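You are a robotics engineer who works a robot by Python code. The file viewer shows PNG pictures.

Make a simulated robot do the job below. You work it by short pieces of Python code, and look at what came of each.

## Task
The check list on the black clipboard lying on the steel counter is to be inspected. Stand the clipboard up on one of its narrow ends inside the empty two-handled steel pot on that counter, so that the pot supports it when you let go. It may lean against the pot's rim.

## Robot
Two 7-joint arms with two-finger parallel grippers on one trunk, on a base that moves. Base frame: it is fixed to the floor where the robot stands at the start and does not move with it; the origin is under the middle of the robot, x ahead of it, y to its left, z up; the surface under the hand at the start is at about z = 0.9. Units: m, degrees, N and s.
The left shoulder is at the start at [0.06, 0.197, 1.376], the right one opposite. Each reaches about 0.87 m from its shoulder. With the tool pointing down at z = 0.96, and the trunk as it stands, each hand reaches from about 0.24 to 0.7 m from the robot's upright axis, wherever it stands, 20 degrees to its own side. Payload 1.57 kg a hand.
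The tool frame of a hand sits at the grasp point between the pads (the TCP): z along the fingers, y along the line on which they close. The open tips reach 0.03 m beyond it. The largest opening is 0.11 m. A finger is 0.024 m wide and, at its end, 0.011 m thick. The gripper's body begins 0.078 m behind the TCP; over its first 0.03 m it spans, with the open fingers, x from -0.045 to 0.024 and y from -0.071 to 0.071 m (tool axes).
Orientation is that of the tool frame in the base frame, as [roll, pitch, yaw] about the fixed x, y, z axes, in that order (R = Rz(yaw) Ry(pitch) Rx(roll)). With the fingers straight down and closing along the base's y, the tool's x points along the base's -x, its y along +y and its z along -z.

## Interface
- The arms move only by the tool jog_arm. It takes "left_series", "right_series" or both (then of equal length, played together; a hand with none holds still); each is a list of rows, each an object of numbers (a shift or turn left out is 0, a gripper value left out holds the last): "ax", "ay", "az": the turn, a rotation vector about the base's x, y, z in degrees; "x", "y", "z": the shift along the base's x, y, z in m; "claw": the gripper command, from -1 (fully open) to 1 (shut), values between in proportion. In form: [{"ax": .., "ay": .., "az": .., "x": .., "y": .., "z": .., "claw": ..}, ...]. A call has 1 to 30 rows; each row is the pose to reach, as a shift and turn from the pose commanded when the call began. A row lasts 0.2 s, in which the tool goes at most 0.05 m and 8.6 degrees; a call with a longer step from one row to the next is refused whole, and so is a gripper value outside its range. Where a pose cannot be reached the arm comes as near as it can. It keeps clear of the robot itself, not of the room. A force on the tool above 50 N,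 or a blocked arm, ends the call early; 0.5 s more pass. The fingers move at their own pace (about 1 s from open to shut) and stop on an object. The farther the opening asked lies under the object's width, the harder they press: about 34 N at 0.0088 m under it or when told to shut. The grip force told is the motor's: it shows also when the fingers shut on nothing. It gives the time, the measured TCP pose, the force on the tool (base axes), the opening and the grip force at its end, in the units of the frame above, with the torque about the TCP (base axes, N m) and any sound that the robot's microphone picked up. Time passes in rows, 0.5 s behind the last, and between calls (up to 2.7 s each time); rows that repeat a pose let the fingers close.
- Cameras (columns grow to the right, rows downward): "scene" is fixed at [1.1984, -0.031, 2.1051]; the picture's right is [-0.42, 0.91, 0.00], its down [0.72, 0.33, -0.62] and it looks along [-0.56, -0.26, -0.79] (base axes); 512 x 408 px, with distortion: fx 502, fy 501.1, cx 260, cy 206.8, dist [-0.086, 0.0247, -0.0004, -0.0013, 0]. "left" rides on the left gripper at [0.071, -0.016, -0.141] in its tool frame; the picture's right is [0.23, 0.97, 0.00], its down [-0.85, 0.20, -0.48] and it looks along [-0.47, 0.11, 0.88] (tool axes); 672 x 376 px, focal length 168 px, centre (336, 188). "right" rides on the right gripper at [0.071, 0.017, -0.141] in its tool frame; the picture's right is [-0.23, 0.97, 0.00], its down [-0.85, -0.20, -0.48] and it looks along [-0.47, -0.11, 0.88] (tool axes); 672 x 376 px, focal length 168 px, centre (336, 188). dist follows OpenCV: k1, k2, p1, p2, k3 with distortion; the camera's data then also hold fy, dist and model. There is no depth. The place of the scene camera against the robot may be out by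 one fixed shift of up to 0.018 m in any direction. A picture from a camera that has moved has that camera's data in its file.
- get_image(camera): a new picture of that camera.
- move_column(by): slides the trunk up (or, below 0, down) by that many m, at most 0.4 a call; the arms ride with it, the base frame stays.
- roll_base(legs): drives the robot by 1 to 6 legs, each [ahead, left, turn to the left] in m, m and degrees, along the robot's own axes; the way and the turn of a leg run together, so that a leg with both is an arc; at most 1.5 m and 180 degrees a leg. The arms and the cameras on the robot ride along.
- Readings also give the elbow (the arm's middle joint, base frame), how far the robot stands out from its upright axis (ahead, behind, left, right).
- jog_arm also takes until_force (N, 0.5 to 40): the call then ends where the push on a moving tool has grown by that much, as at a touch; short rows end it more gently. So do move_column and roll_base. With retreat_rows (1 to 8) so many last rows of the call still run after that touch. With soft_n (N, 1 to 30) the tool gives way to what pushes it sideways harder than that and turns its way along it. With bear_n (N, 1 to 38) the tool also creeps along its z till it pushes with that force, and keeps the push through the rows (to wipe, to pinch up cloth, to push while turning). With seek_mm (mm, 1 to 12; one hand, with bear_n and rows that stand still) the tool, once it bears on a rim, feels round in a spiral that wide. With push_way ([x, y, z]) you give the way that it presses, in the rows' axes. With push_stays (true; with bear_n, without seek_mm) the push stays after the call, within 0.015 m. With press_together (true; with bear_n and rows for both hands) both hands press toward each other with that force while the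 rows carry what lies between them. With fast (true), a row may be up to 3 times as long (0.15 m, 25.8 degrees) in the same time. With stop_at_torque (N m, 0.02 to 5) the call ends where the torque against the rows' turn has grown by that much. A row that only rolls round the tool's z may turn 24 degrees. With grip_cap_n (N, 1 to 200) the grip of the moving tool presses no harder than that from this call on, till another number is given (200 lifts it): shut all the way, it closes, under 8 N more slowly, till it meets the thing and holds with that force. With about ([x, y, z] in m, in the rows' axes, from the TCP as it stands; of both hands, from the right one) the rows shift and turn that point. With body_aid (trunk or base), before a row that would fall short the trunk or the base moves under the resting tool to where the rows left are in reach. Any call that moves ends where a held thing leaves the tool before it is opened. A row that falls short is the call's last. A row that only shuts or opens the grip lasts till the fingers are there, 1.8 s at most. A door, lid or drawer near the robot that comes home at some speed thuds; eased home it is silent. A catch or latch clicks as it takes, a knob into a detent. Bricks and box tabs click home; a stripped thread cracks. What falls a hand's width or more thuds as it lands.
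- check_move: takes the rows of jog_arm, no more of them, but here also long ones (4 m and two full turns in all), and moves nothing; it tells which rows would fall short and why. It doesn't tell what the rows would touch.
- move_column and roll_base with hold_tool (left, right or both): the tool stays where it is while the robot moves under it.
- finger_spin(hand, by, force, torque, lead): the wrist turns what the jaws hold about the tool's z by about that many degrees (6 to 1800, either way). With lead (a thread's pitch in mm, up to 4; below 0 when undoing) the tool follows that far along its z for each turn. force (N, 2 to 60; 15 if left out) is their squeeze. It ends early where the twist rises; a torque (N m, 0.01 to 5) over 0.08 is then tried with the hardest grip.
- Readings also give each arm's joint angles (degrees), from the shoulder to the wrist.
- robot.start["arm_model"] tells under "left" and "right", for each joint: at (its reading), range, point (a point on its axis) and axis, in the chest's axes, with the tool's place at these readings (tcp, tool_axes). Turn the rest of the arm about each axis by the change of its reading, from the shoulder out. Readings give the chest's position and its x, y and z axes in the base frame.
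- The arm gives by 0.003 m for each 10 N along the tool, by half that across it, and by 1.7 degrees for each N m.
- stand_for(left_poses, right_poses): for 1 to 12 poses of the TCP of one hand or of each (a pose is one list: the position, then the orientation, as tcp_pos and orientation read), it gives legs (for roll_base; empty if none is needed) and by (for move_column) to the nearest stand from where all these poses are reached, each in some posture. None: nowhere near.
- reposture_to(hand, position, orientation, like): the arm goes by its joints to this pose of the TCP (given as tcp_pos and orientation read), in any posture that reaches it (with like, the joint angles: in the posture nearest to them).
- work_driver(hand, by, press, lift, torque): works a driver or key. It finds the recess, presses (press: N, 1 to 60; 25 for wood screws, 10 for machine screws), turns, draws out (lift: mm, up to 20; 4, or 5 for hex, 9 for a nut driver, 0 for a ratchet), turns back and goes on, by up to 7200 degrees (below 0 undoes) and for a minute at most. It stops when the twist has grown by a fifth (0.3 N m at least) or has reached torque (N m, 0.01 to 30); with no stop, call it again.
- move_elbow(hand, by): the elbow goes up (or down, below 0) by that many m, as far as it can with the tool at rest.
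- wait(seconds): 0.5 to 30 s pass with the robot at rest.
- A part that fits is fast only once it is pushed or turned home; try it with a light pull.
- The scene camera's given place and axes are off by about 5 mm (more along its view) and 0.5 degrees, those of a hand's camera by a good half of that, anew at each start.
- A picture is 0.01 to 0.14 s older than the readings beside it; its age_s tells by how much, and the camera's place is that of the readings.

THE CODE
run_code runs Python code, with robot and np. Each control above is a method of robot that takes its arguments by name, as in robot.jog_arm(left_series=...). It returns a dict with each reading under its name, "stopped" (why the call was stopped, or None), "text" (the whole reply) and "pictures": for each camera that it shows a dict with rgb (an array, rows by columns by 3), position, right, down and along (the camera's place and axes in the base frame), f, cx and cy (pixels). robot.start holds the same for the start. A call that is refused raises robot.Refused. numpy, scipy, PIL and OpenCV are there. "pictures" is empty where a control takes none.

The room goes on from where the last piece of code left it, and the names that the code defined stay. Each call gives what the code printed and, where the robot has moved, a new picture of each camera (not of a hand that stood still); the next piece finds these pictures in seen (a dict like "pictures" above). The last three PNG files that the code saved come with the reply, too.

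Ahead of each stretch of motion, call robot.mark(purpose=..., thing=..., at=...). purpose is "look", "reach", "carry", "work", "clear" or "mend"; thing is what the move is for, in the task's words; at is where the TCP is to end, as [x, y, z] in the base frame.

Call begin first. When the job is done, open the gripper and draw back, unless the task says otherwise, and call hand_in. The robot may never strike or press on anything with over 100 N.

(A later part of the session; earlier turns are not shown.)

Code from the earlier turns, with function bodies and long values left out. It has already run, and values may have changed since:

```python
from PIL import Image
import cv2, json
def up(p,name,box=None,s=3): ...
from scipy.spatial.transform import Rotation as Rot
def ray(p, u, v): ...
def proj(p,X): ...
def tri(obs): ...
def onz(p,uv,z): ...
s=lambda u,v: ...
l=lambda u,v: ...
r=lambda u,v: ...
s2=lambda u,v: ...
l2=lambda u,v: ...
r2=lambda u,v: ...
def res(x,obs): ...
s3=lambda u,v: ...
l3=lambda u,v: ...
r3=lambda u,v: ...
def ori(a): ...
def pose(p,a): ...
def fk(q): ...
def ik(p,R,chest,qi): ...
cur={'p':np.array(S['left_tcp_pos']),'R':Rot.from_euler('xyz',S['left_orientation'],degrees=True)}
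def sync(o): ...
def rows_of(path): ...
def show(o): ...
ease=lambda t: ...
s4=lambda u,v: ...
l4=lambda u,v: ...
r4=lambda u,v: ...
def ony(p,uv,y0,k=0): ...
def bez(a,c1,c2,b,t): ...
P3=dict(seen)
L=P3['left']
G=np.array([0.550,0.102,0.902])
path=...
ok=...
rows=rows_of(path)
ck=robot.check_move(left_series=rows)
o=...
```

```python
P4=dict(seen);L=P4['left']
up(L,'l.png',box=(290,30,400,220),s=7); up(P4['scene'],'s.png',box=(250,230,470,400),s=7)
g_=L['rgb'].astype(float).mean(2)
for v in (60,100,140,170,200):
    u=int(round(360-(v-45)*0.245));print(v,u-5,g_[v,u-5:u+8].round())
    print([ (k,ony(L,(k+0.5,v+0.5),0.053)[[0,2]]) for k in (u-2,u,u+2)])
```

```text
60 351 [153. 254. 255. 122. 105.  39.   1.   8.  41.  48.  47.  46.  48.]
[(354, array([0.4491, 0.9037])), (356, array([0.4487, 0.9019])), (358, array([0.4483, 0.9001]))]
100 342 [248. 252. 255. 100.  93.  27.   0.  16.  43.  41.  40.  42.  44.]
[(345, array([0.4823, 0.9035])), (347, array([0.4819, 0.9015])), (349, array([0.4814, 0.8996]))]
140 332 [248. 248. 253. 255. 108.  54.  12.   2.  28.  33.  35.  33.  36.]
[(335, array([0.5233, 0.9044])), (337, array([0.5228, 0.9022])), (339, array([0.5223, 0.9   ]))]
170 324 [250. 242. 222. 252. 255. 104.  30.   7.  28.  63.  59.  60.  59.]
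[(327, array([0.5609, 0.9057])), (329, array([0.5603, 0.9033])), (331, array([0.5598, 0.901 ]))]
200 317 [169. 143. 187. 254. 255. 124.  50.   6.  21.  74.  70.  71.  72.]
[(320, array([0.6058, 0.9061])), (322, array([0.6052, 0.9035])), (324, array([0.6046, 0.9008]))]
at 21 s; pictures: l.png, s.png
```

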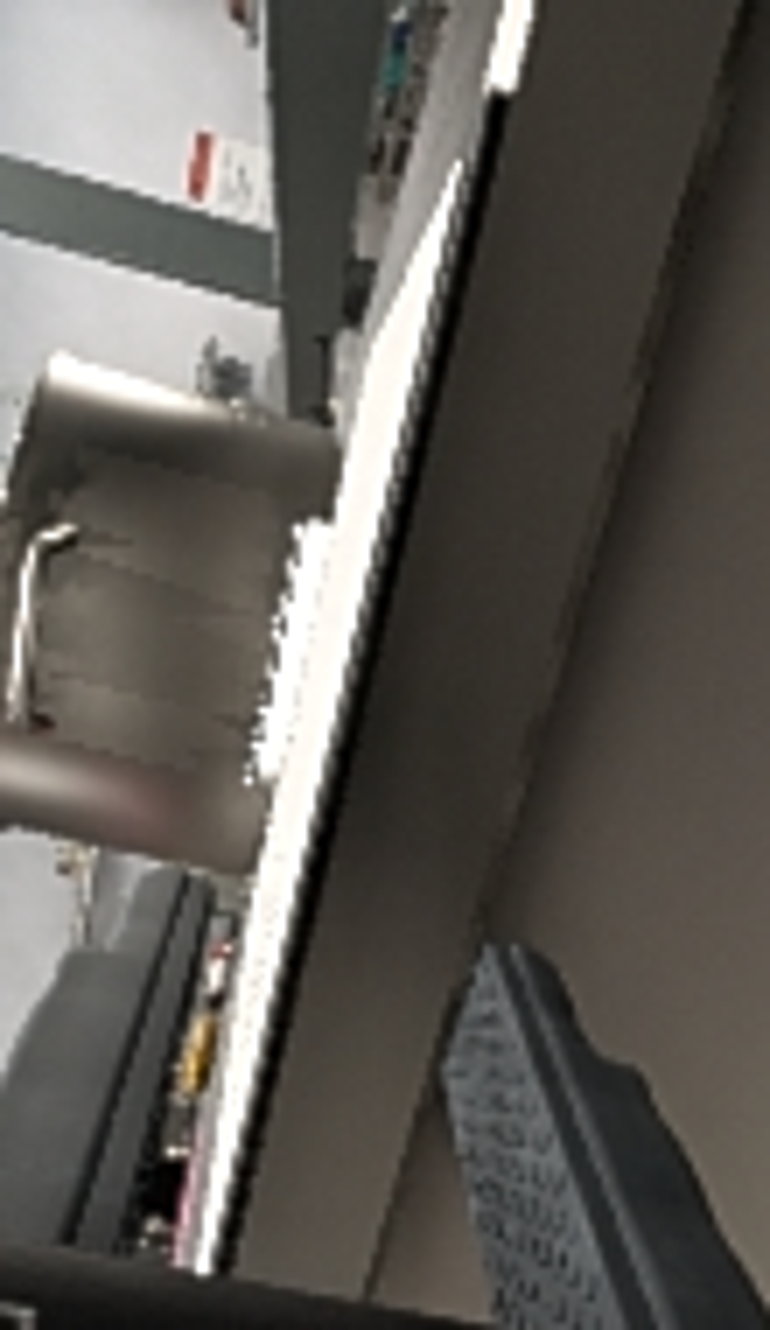

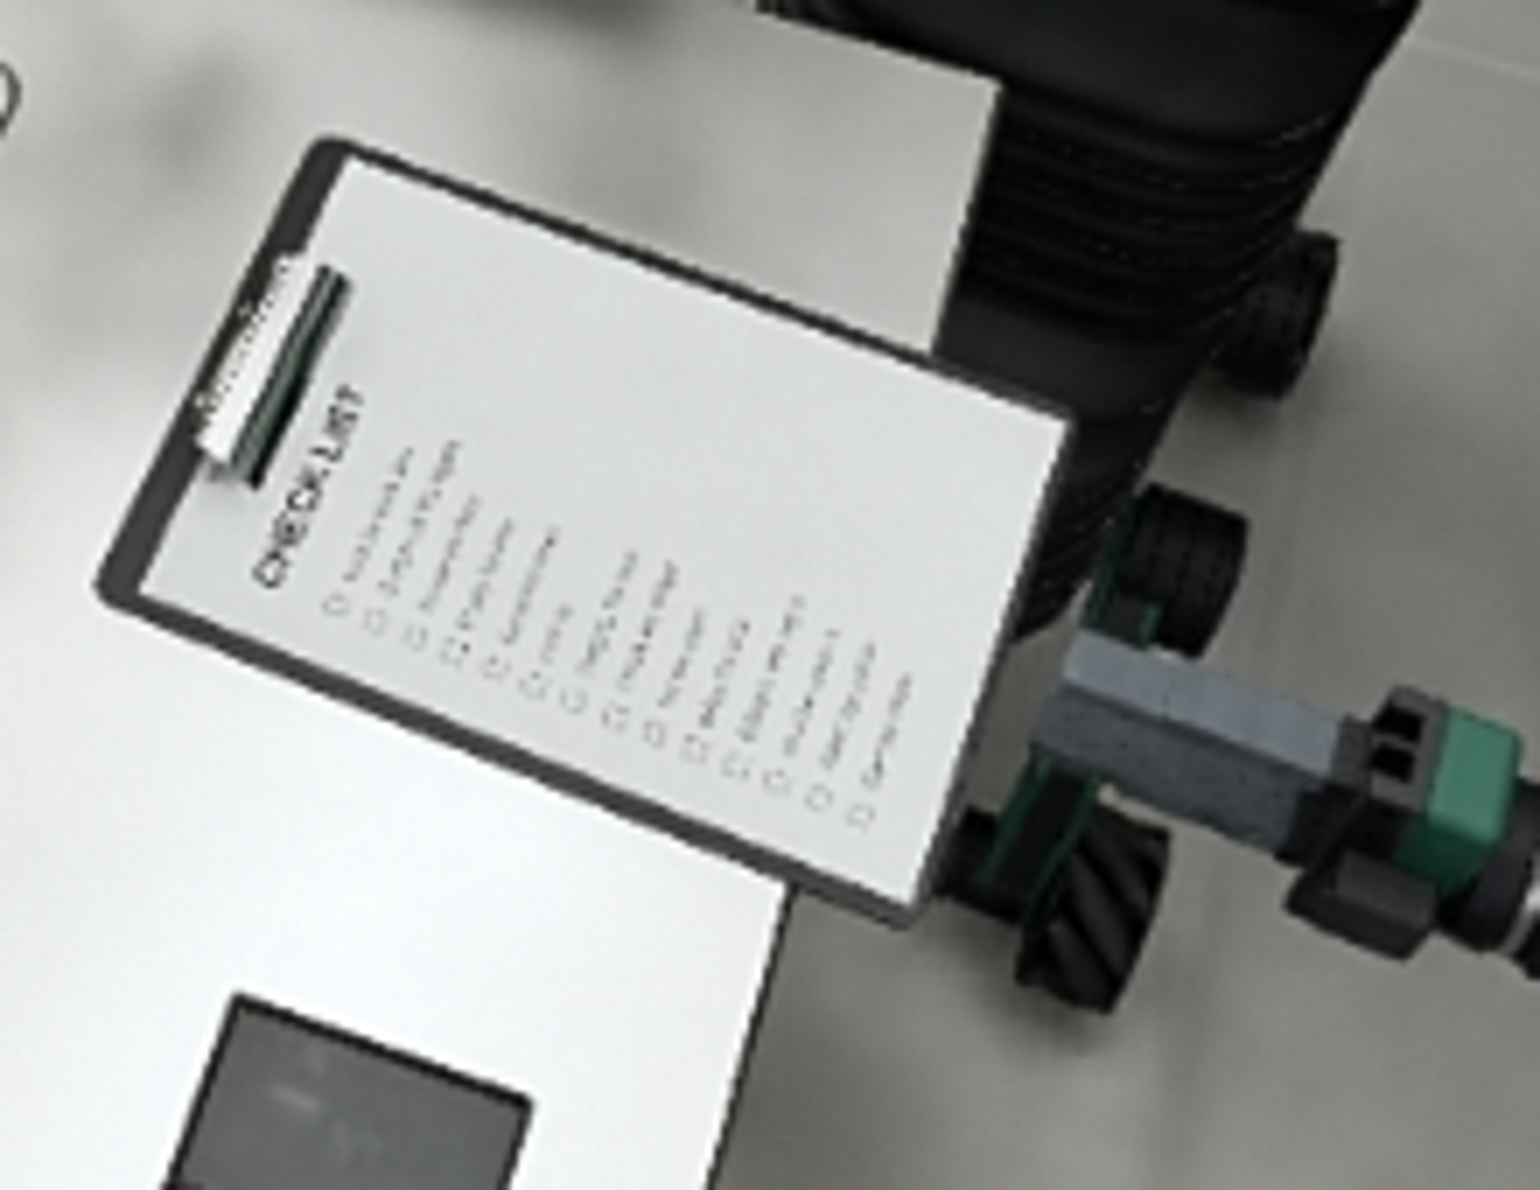

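```python
sync(o)
G=np.array([0.5505,0.042,0.902]);a=cur['p'].copy()
path=[(a+(G-a)*np.array([t,t,min(1,2*t)]),ori(-90),None) for t in ease(np.linspace(0,1,7)[1:])]+[(G,ori(-90),1.0)]
robot.mark(purpose='reach',thing='black clipboard',at=G.tolist())
o=robot.jog_arm(left_series=rows_of(path));show(o)
```

```text
{'stopped': None, 'clock': 23.0, 'left_tcp_pos': [0.5482, 0.0421, 0.9042], 'left_orientation': [-90.1, 0.1, 179.8], 'left_force': [-0.6, 0.2, 0.2], 'left_moment': [0.15, -0.06, -0.01], 'left_width': 0.0039, 'left_grip_force': 34.0, 'left_joint angles': [24.5, 86.1, 23.4, 67.5, 58.7, 81.3, -56.1], 'left_elbow': [0.3488, 0.3123, 1.1448], 'right_tcp_pos': [0.2977, -0.4155, 1.1091], "left joints allow a turn about the tool's z of": [160.0, -230.0], 'robot x, y, heading': [0.0007, 0.0016, -0.3], 'chest position': [0.0034, -0.0006, 1.1558]}
at 23 s; pictures: scene, left
```

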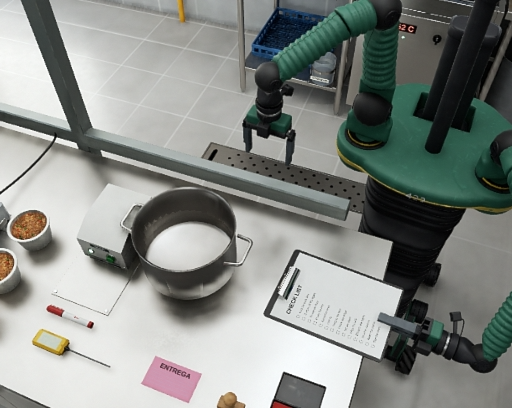

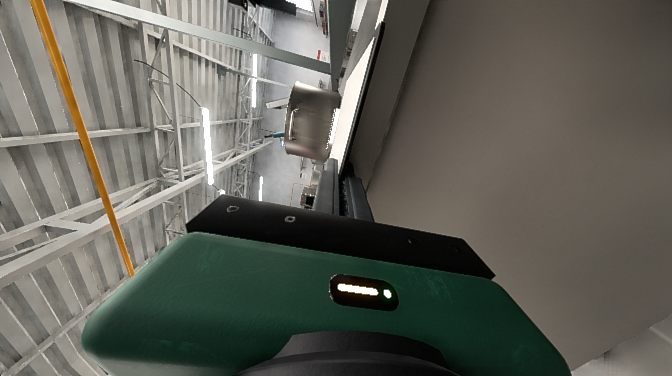

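```python
print('post seen clear up to',ony(P4['left'],(125,2),-1.05))
P5=dict(seen);sync(o);a=cur['p'].copy()
E=np.array([0.542,-0.012,1.232])
path=[]
for t in ease(np.linspace(0,1,19)[1:]):
    ph=76*t
    p=a+(E-a)*t;p[2]=a[2]+0.309*np.sin(np.radians(ph))+0.028*(1-np.exp(-t*8))
    path.append((p,ori(-90+ph),None))
rows=rows_of(path);ck=robot.check_move(left_series=rows);print(ck['text'])
if 'would fall short' not in ck['text']:
    robot.mark(purpose='carry',thing='black clipboard',at=E.tolist())
    o=robot.jog_arm(left_series=rows);show(o)
```

```text
post seen clear up to [ 0.303 -1.05   2.134]
every row is in reach
{'stopped': None, 'clock': 27.7, 'left_tcp_pos': [0.5407, -0.0131, 1.2303], 'left_orientation': [-166.0, 0.0, -179.9], 'left_force': [0.4, 0.8, -2.5], 'left_moment': [0.06, 0.02, 0.0], 'left_width': 0.0039, 'left_grip_force': 33.7, 'left_joint angles': [-13.3, 32.6, 8.4, 51.4, 8.6, 91.2, 20.9], 'left_elbow': [0.2498, 0.1495, 1.3977], 'right_tcp_pos': [0.2974, -0.4162, 1.11], "left joints allow a turn about the tool's z of": [210.0, -160.0], 'robot x, y, heading': [0.0007, 0.0016, -0.3], 'chest position': [0.0026, -0.0016, 1.156]}
at 28 s; pictures: scene, left
```

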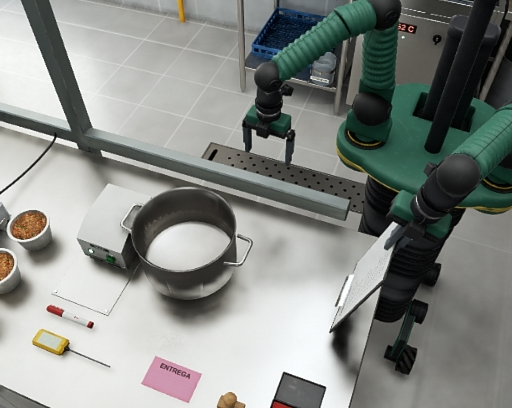

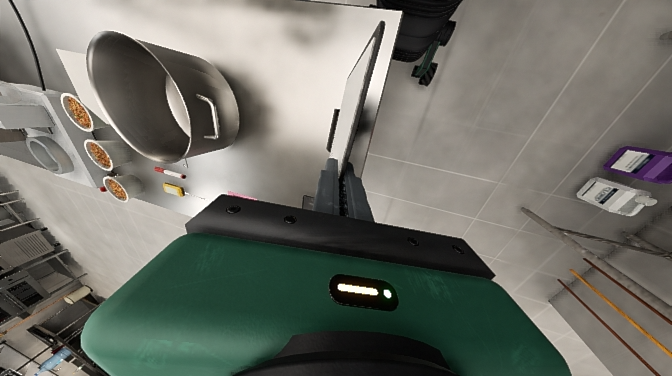

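```python
P6=dict(seen)
robot.mark(purpose='carry',thing='black clipboard',at=[0.555,-0.413,1.43])
o=robot.move_column(by=0.20);show(o)
if o['stopped'] is None and o['left_tcp_pos'][2]>1.41:
    o=robot.roll_base(legs=[[0.017,-0.40,0]]);print(o['text'])
```

```text
{'stopped': None, 'clock': 30.8, 'left_tcp_pos': [0.5416, -0.0145, 1.4287], 'left_orientation': [-166.0, 0.0, -179.9], 'left_force': [0.1, 1.0, -1.8], 'left_moment': [0.06, 0.01, 0.01], 'left_width': 0.0039, 'left_grip_force': 33.4, 'left_joint angles': [-13.8, 32.6, 7.4, 51.4, 9.2, 91.2, 20.7], 'left_elbow': [0.2518, 0.1491, 1.6005], 'right_tcp_pos': [0.2977, -0.419, 1.3078], 'robot x, y, heading': [0.0007, 0.0016, -0.3], 'chest position': [0.0034, -0.0014, 1.355]}
clock: 33.9
left_tcp_pos: [0.5553, -0.418, 1.4305]
left_orientation: [-166.1, 0.0, 179.3]
left_force: [0.1, -0.9, -2.5]
left_moment: [0.09, 0.01, 0.02]
left_width: 0.0039
left_grip_force: 34.0
left_joint angles: [-13.9, 32.6, 7.4, 51.3, 9.1, 91.3, 20.7]
left_elbow: [0.2708, -0.2511, 1.5995]
right_tcp_pos: [0.3074, -0.8178, 1.3074]
right_orientation: [179.8, -0.2, 179.2]
right_force: [1.2, -0.6, -1.2]
right_moment: [-0.01, -0.01, 0.01]
right_width: 0.1099
right_grip_force: 0.2
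right_joint angles: [1.4, -1.1, -41.2, 118.8, -0.7, 62.1, -42.2]
right_elbow: [0.0906, -0.618, 1.6693]
trunk travel left (down, up): [-0.851, 0.139]
robot x, y, heading: [0.0186, -0.3931, -0.6]
stands out: [0.588, 0.292, 0.285, 0.49]
chest position: [0.0172, -0.3977, 1.3557]
chest axes: [[0.9999, -0.0132, -0.0023], [0.0132, 0.9999, 0.0023], [0.0023, -0.0024, 1.0]]
at 34 s; pictures: scene, right, left
```

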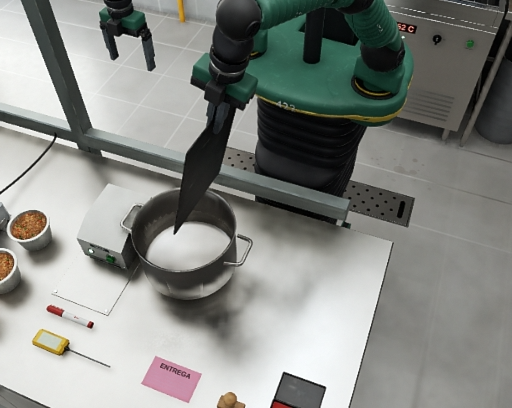

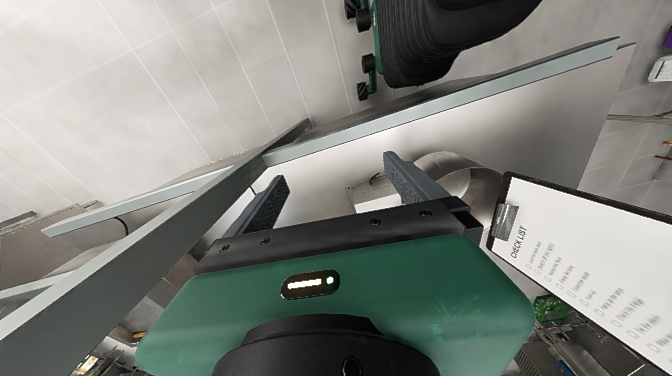

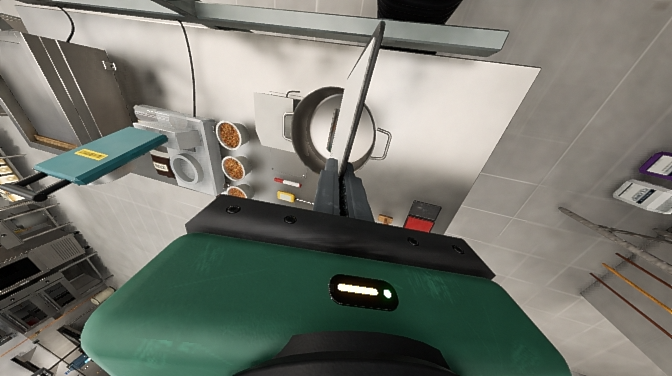

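```python
P7=dict(seen);sync(o)
def board(p,R): return p+R.apply([[0.113,0,-0.011],[0.113,0,0.309],[-0.117,0,0.309],[-0.117,0,-0.011]])
def circ(c,r,z): 
    t=np.linspace(0,2*np.pi,48,endpoint=False);return np.c_[c[0]+r*np.cos(t),c[1]+r*np.sin(t),np.full(48,z)]
def over(p,name,box,s,pts):
    im=np.array(Image.fromarray(p['rgb']).crop(box).resize(((box[2]-box[0])*s,(box[3]-box[1])*s),Image.BICUBIC))
    for X,col in pts:
        for u,v in proj(p,X): cv2.circle(im,(int((u-box[0])*s),int((v-box[1])*s)),3,col,-1)
    Image.fromarray(im).save(name)
B=board(cur['p'],cur['R']);print(B)
pts=[(B,(255,0,0)),(circ([0.595,-0.520],0.133,1.062),(0,255,0))]
over(P7['scene'],'s.png',(110,90,270,310),6,pts);over(P7['left'],'l.png',(270,10,410,190),8,pts);over(P7['right'],'r.png',(390,130,560,280),7,pts)
```

```text
[[ 0.4423 -0.414   1.4412]
 [ 0.4414 -0.4908  1.1305]
 [ 0.6714 -0.4937  1.1305]
 [ 0.6723 -0.4168  1.4412]]
at 34 s; pictures: s.png, l.png, r.png
```

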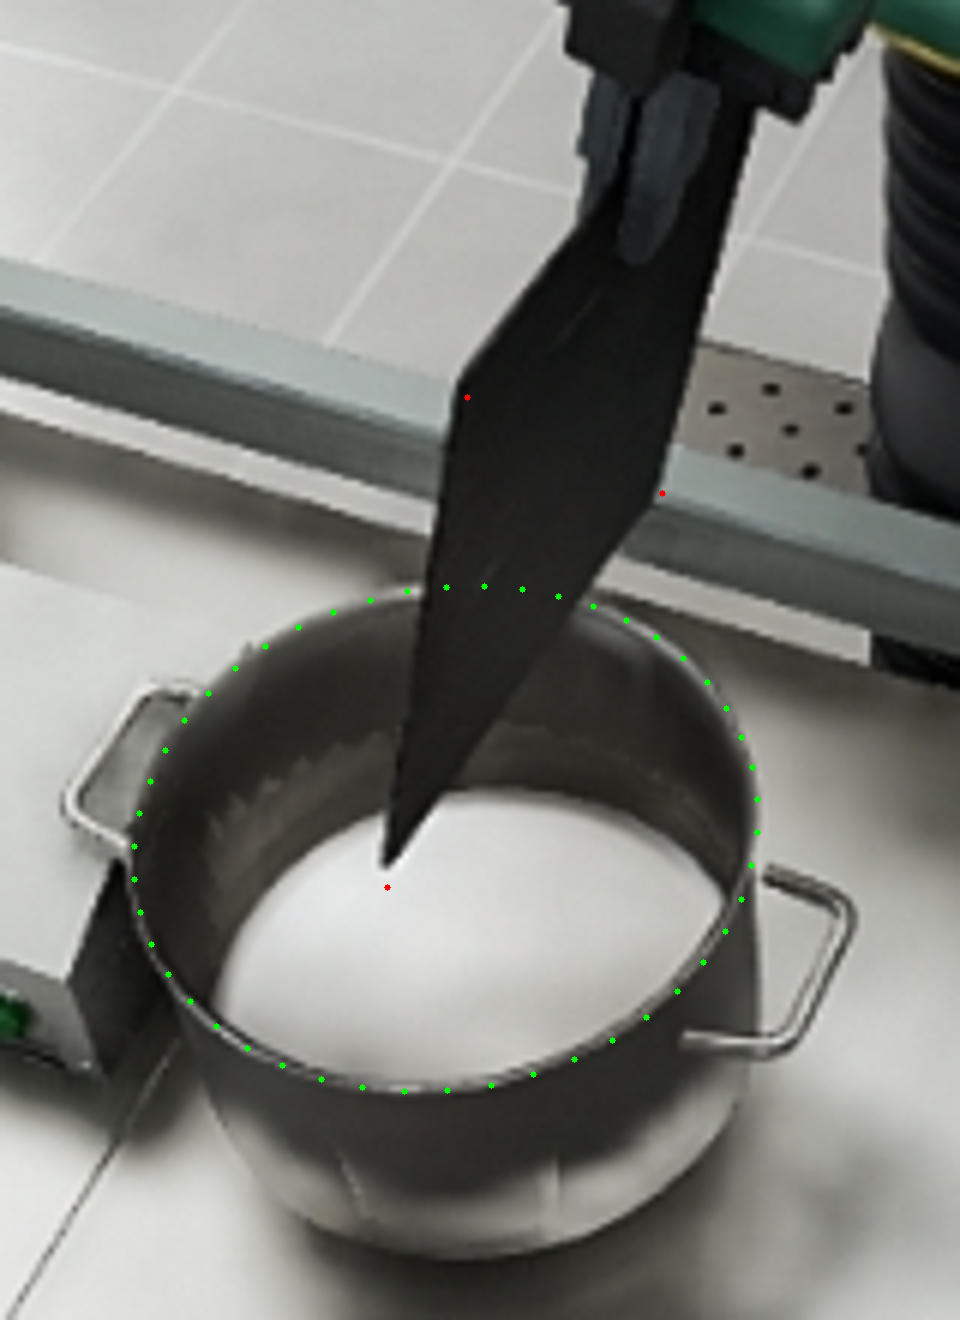

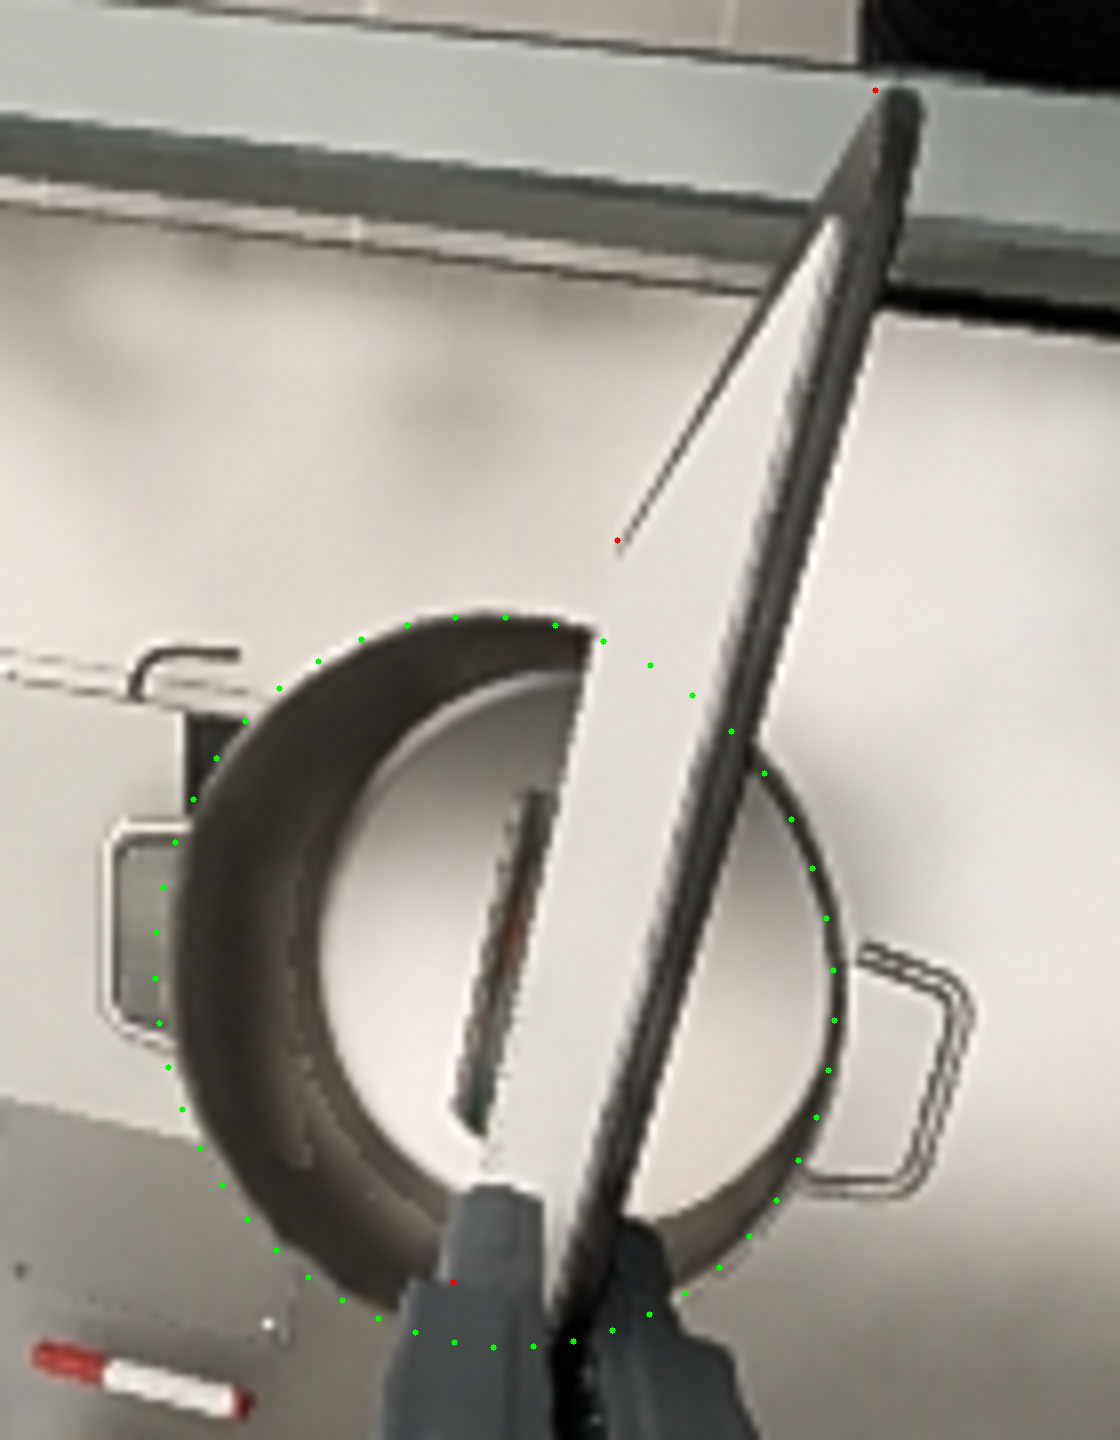

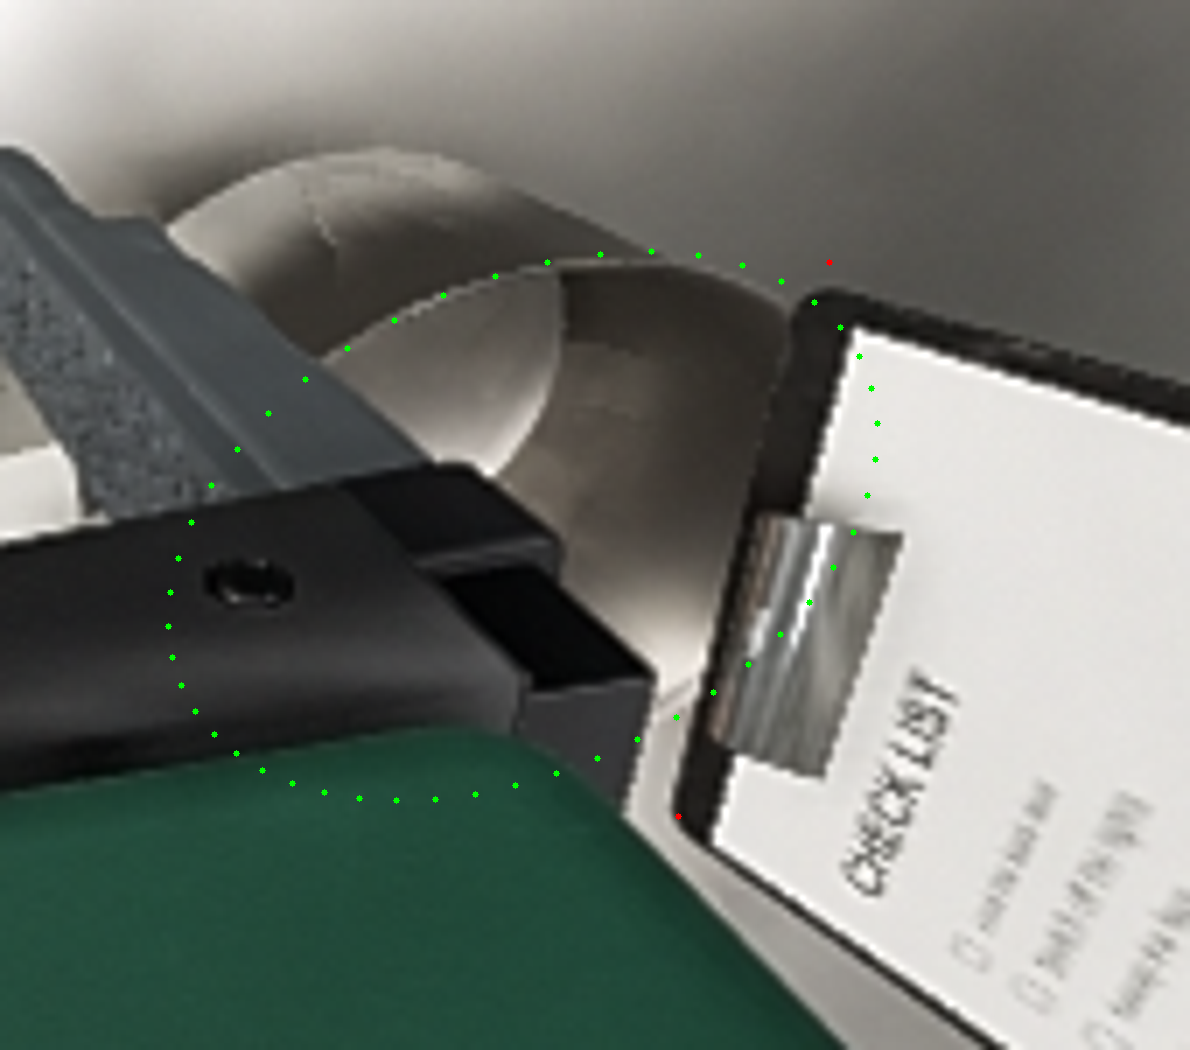

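```python
R14=ori(-14);off=R14.apply([0,0,0.309])
b0=cur['p']+off;b1=np.array([0.593,-0.508,0.930])
path=[]
for t in ease(np.linspace(0,1,19)[1:]):
    k=1-(1-min(1,t/0.26))**2
    b=b0+(b1-b0)*np.array([k,k,t])
    path.append((b-off,Rot.from_rotvec((R14*cur['R'].inv()).as_rotvec()*k)*cur['R'],None))
print(np.array([p+off for p,_,_ in path])[:9])
rows=rows_of(path);ck=robot.check_move(left_series=rows);print(ck['text'])
if 'would fall short' not in ck['text']:
    robot.mark(purpose='carry',thing='black clipboard',at=(b1-off+[0,0,-0.022]).tolist())
    o=robot.jog_arm(left_series=rows);show(o)
```

```text
[[ 0.5578 -0.4938  1.1289]
 [ 0.5646 -0.4965  1.1238]
 [ 0.5737 -0.5002  1.1158]
 [ 0.583  -0.504   1.1054]
 [ 0.5902 -0.5069  1.0928]
 [ 0.593  -0.508   1.0787]
 [ 0.593  -0.508   1.0632]
 [ 0.593  -0.508   1.047 ]
 [ 0.593  -0.508   1.0303]]
every row is in reach
{'stopped': None, 'clock': 37.7, 'left_tcp_pos': [0.5939, -0.4303, 1.2278], 'left_orientation': [-165.8, 0.1, 179.8], 'left_force': [-0.1, -0.1, -2.1], 'left_moment': [0.1, 0.04, 0.0], 'left_width': 0.0039, 'left_grip_force': 33.7, 'left_joint angles': [-13.4, 44.3, 7.5, 69.0, 9.2, 62.4, 15.2], 'left_elbow': [0.3085, -0.2617, 1.5548], 'right_tcp_pos': [0.3076, -0.8142, 1.3085], "left joints allow a turn about the tool's z of": [220.0, -140.0], 'robot x, y, heading': [0.0186, -0.3926, -0.6], 'chest position': [0.017, -0.3952, 1.3561]}
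at 38 s; pictures: scene, left
```

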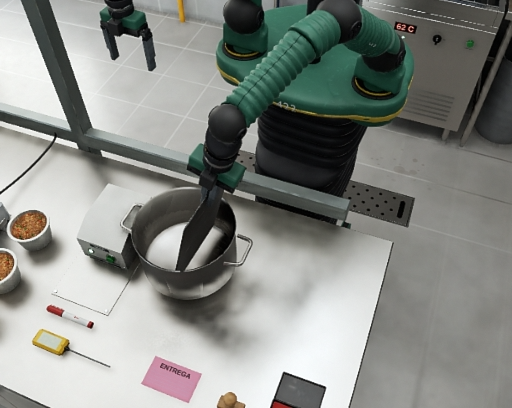

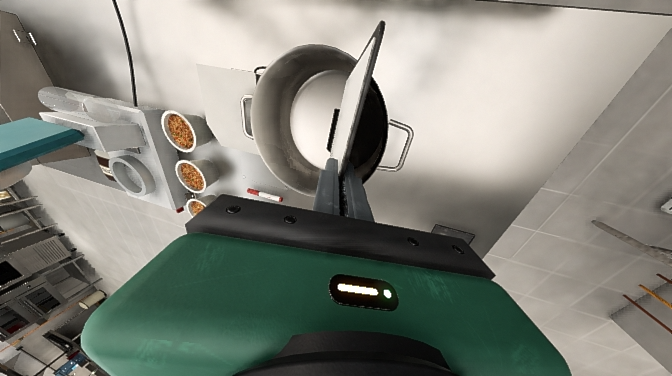

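```python
P8=dict(seen)
o=robot.jog_arm(left_series=[dict(z=-0.004*i,y=-0.0003*i) for i in range(1,10)],until_force=3.5);show(o);sync(o)
B=board(cur['p'],cur['R']);print(B)
sc=robot.get_image(camera='scene')['pictures']['scene'];lf=robot.get_image(camera='left')['pictures']['left'];rt=robot.get_image(camera='right')['pictures']['right']
def rimx(B): return np.array([B[0]+(B[1]-B[0])*(B[0,2]-1.061)/(B[0,2]-B[1,2]),B[3]+(B[2]-B[3])*(B[3,2]-1.061)/(B[3,2]-B[2,2])])
print(rimx(B),np.linalg.norm(rimx(B)[:,:2]-[0.594,-0.517],axis=1))
pts=[(B,(255,0,0)),(rimx(B),(0,0,255)),(circ([0.594,-0.517],0.132,1.061),(0,255,0))]
over(sc,'s.png',(110,160,270,310),7,pts);over(lf,'l.png',(235,10,425,210),6,pts)
```

```text
{'stopped': "stopped in row 9 (left hand): the force on the tool changed by as much as was asked; the commanded pose now lies on the row's line, as far along as the tool got", 'clock': 40.0, 'left_tcp_pos': [0.5919, -0.4316, 1.2035], 'left_orientation': [-165.5, 0.0, -180.0], 'left_force': [1.0, -0.9, -1.7], 'left_moment': [-0.07, 0.09, 0.03], 'left_width': 0.0039, 'left_grip_force': 33.7, 'left_joint angles': [-13.3, 46.0, 7.7, 70.8, 9.5, 58.8, 14.5], 'left_elbow': [0.3184, -0.262, 1.5462], 'right_tcp_pos': [0.3076, -0.8143, 1.3084], "left joints allow a turn about the tool's z of": [220.0, -130.0], 'robot x, y, heading': [0.0186, -0.3926, -0.6], 'chest position': [0.017, -0.3953, 1.3561]}
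[[ 0.4789 -0.4288  1.2141]
 [ 0.4789 -0.509   0.9043]
 [ 0.7089 -0.509   0.9043]
 [ 0.7089 -0.4288  1.2141]]
[[ 0.4789 -0.4685  1.061 ]
 [ 0.7089 -0.4685  1.061 ]] [0.1249 0.1247]
at 40 s; pictures: scene, left, s.png, l.png
```

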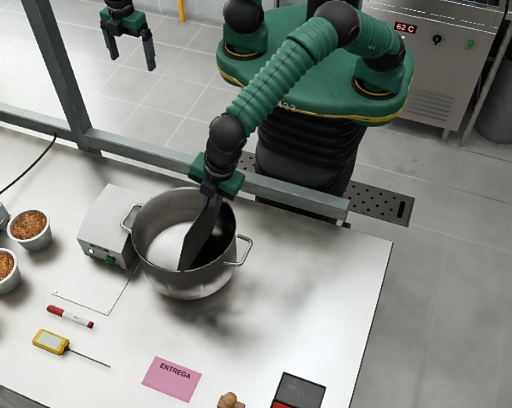

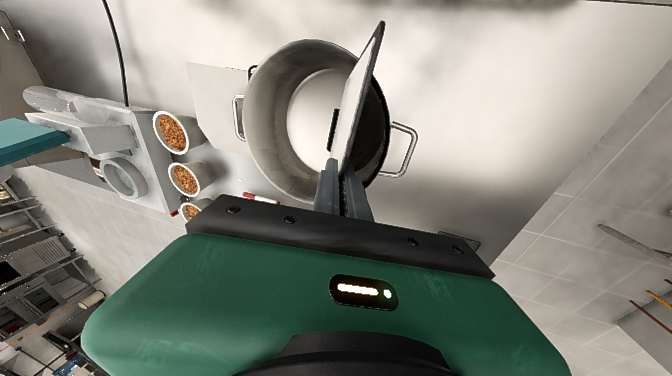

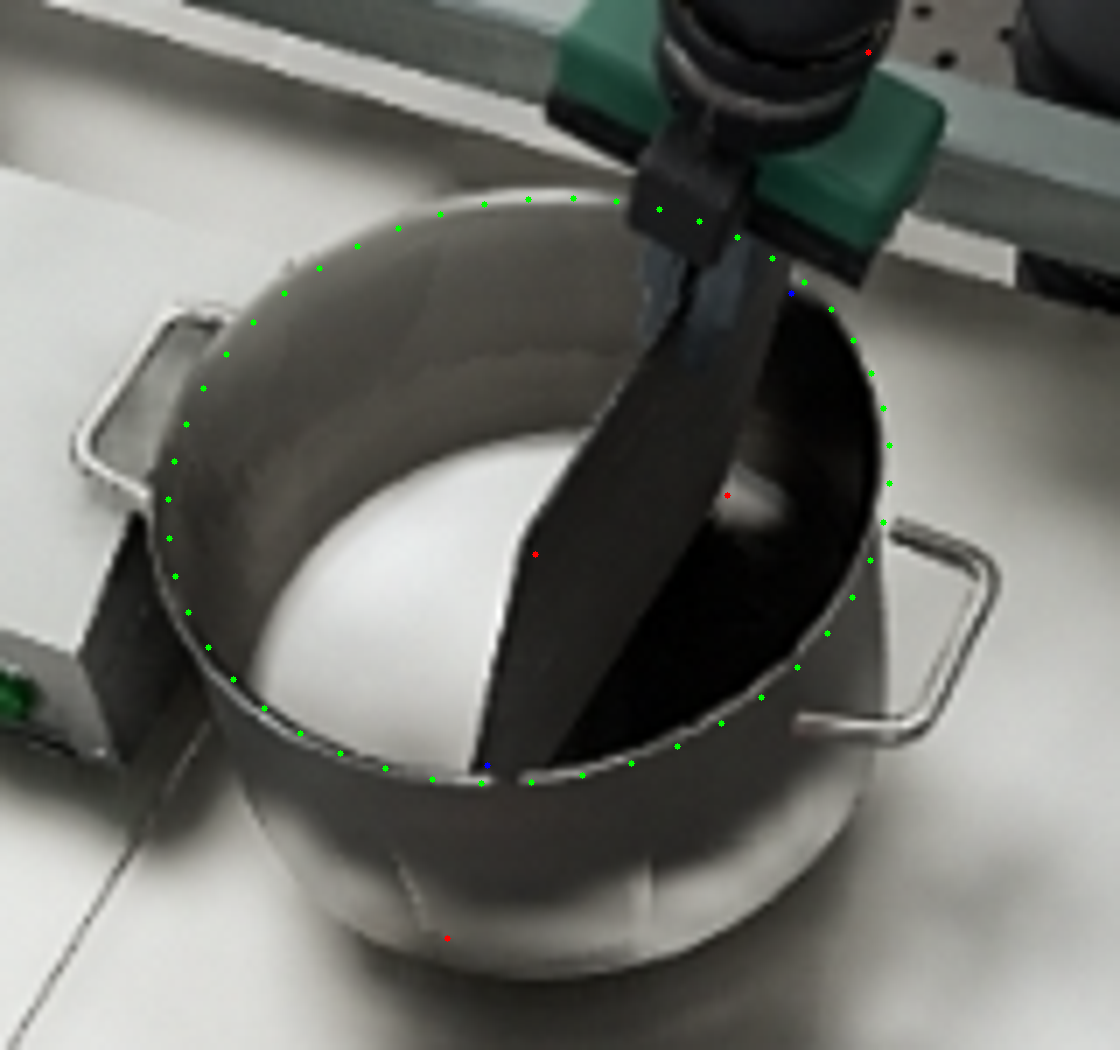

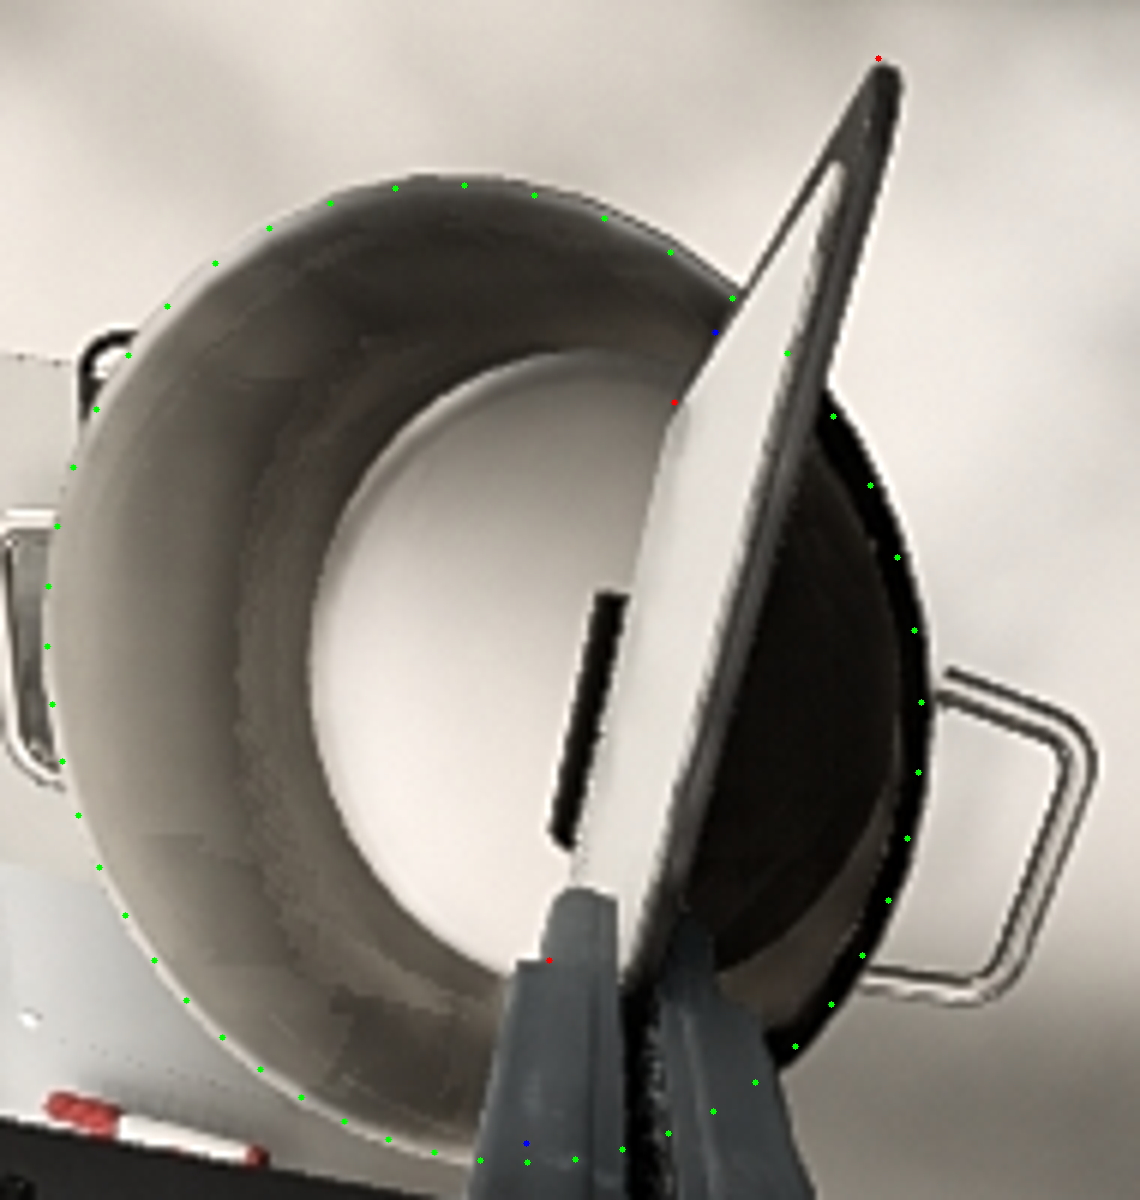

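```python
ab=cur['R'].apply([0,0,0.309])
robot.mark(purpose='carry',thing='black clipboard',at=(cur['p']+ab-Rot.from_rotvec([-4.5,0,0],degrees=True).apply(ab)).tolist())
o=robot.jog_arm(left_series=[dict(ax=-0.55*i) for i in range(1,11)],about=ab.tolist(),until_force=2.5);show(o);sync(o)
B=board(cur['p'],cur['R']);print(B,np.linalg.norm(rimx(B)[:,:2]-[0.594,-0.517],axis=1))
```

```text
{'stopped': "stopped in row 4 (left hand): the force on the tool changed by as much as was asked; the commanded pose now lies on the row's line, as far along as the tool got", 'clock': 41.3, 'left_tcp_pos': [0.5918, -0.4284, 1.2012], 'left_orientation': [-164.3, 0.1, -179.8], 'left_force': [-0.3, -0.4, -1.9], 'left_moment': [-0.04, 0.04, -0.02], 'left_width': 0.0039, 'left_grip_force': 34.1, 'left_joint angles': [-12.0, 45.5, 8.4, 72.4, 10.6, 57.5, 13.2], 'left_elbow': [0.316, -0.2557, 1.5509], 'right_tcp_pos': [0.3076, -0.8144, 1.3084], "left joints allow a turn about the tool's z of": [220.0, -150.0], 'robot x, y, heading': [0.0186, -0.3926, -0.5], 'chest position': [0.017, -0.3955, 1.3561]}
[[ 0.4788 -0.4258  1.2116]
 [ 0.4796 -0.5124  0.9035]
 [ 0.7096 -0.5116  0.9039]
 [ 0.7088 -0.425   1.212 ]] [0.1248 0.1254]
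at 41 s; pictures: scene
```

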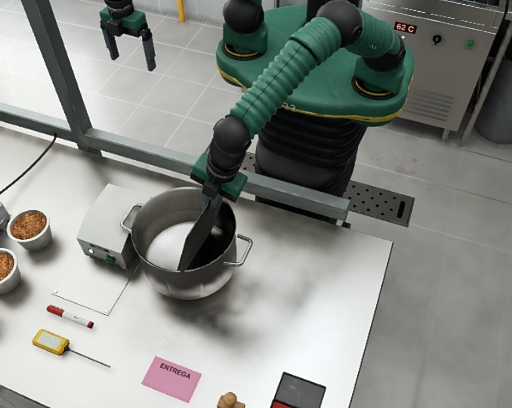

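```python
robot.mark(purpose='clear',thing='black clipboard',at=(cur['p']+[0,0.008,0]).tolist())
o=robot.jog_arm(left_series=[dict(y=0.008*i/7,claw=float(0.93-1.05*i/7)) for i in range(1,8)]);show(o);sync(o)
sc=robot.get_image(camera='scene')['pictures']['scene'];lf=robot.get_image(camera='left')['pictures']['left'];rt=robot.get_image(camera='right')['pictures']['right']
up(sc,'s.png',(110,150,270,310),6);up(lf,'l.png',(235,10,445,230),5);up(rt,'r.png',(380,120,580,270),5)
```

```text
{'stopped': None, 'clock': 42.9, 'left_tcp_pos': [0.592, -0.4217, 1.2009], 'left_orientation': [-164.3, -0.1, -179.9], 'left_force': [0.0, -0.4, -0.2], 'left_moment': [-0.02, 0.01, 0.02], 'left_width': 0.0619, 'left_grip_force': 0.1, 'left_joint angles': [-11.3, 45.4, 8.4, 72.6, 10.6, 57.8, 12.5], 'left_elbow': [0.3167, -0.2547, 1.5493], 'right_tcp_pos': [0.3073, -0.8139, 1.3087], "left joints allow a turn about the tool's z of": [220.0, -150.0], 'robot x, y, heading': [0.0186, -0.3926, -0.6], 'chest position': [0.0165, -0.3948, 1.3561]}
at 43 s; pictures: scene, left, s.png, l.png, r.png
```

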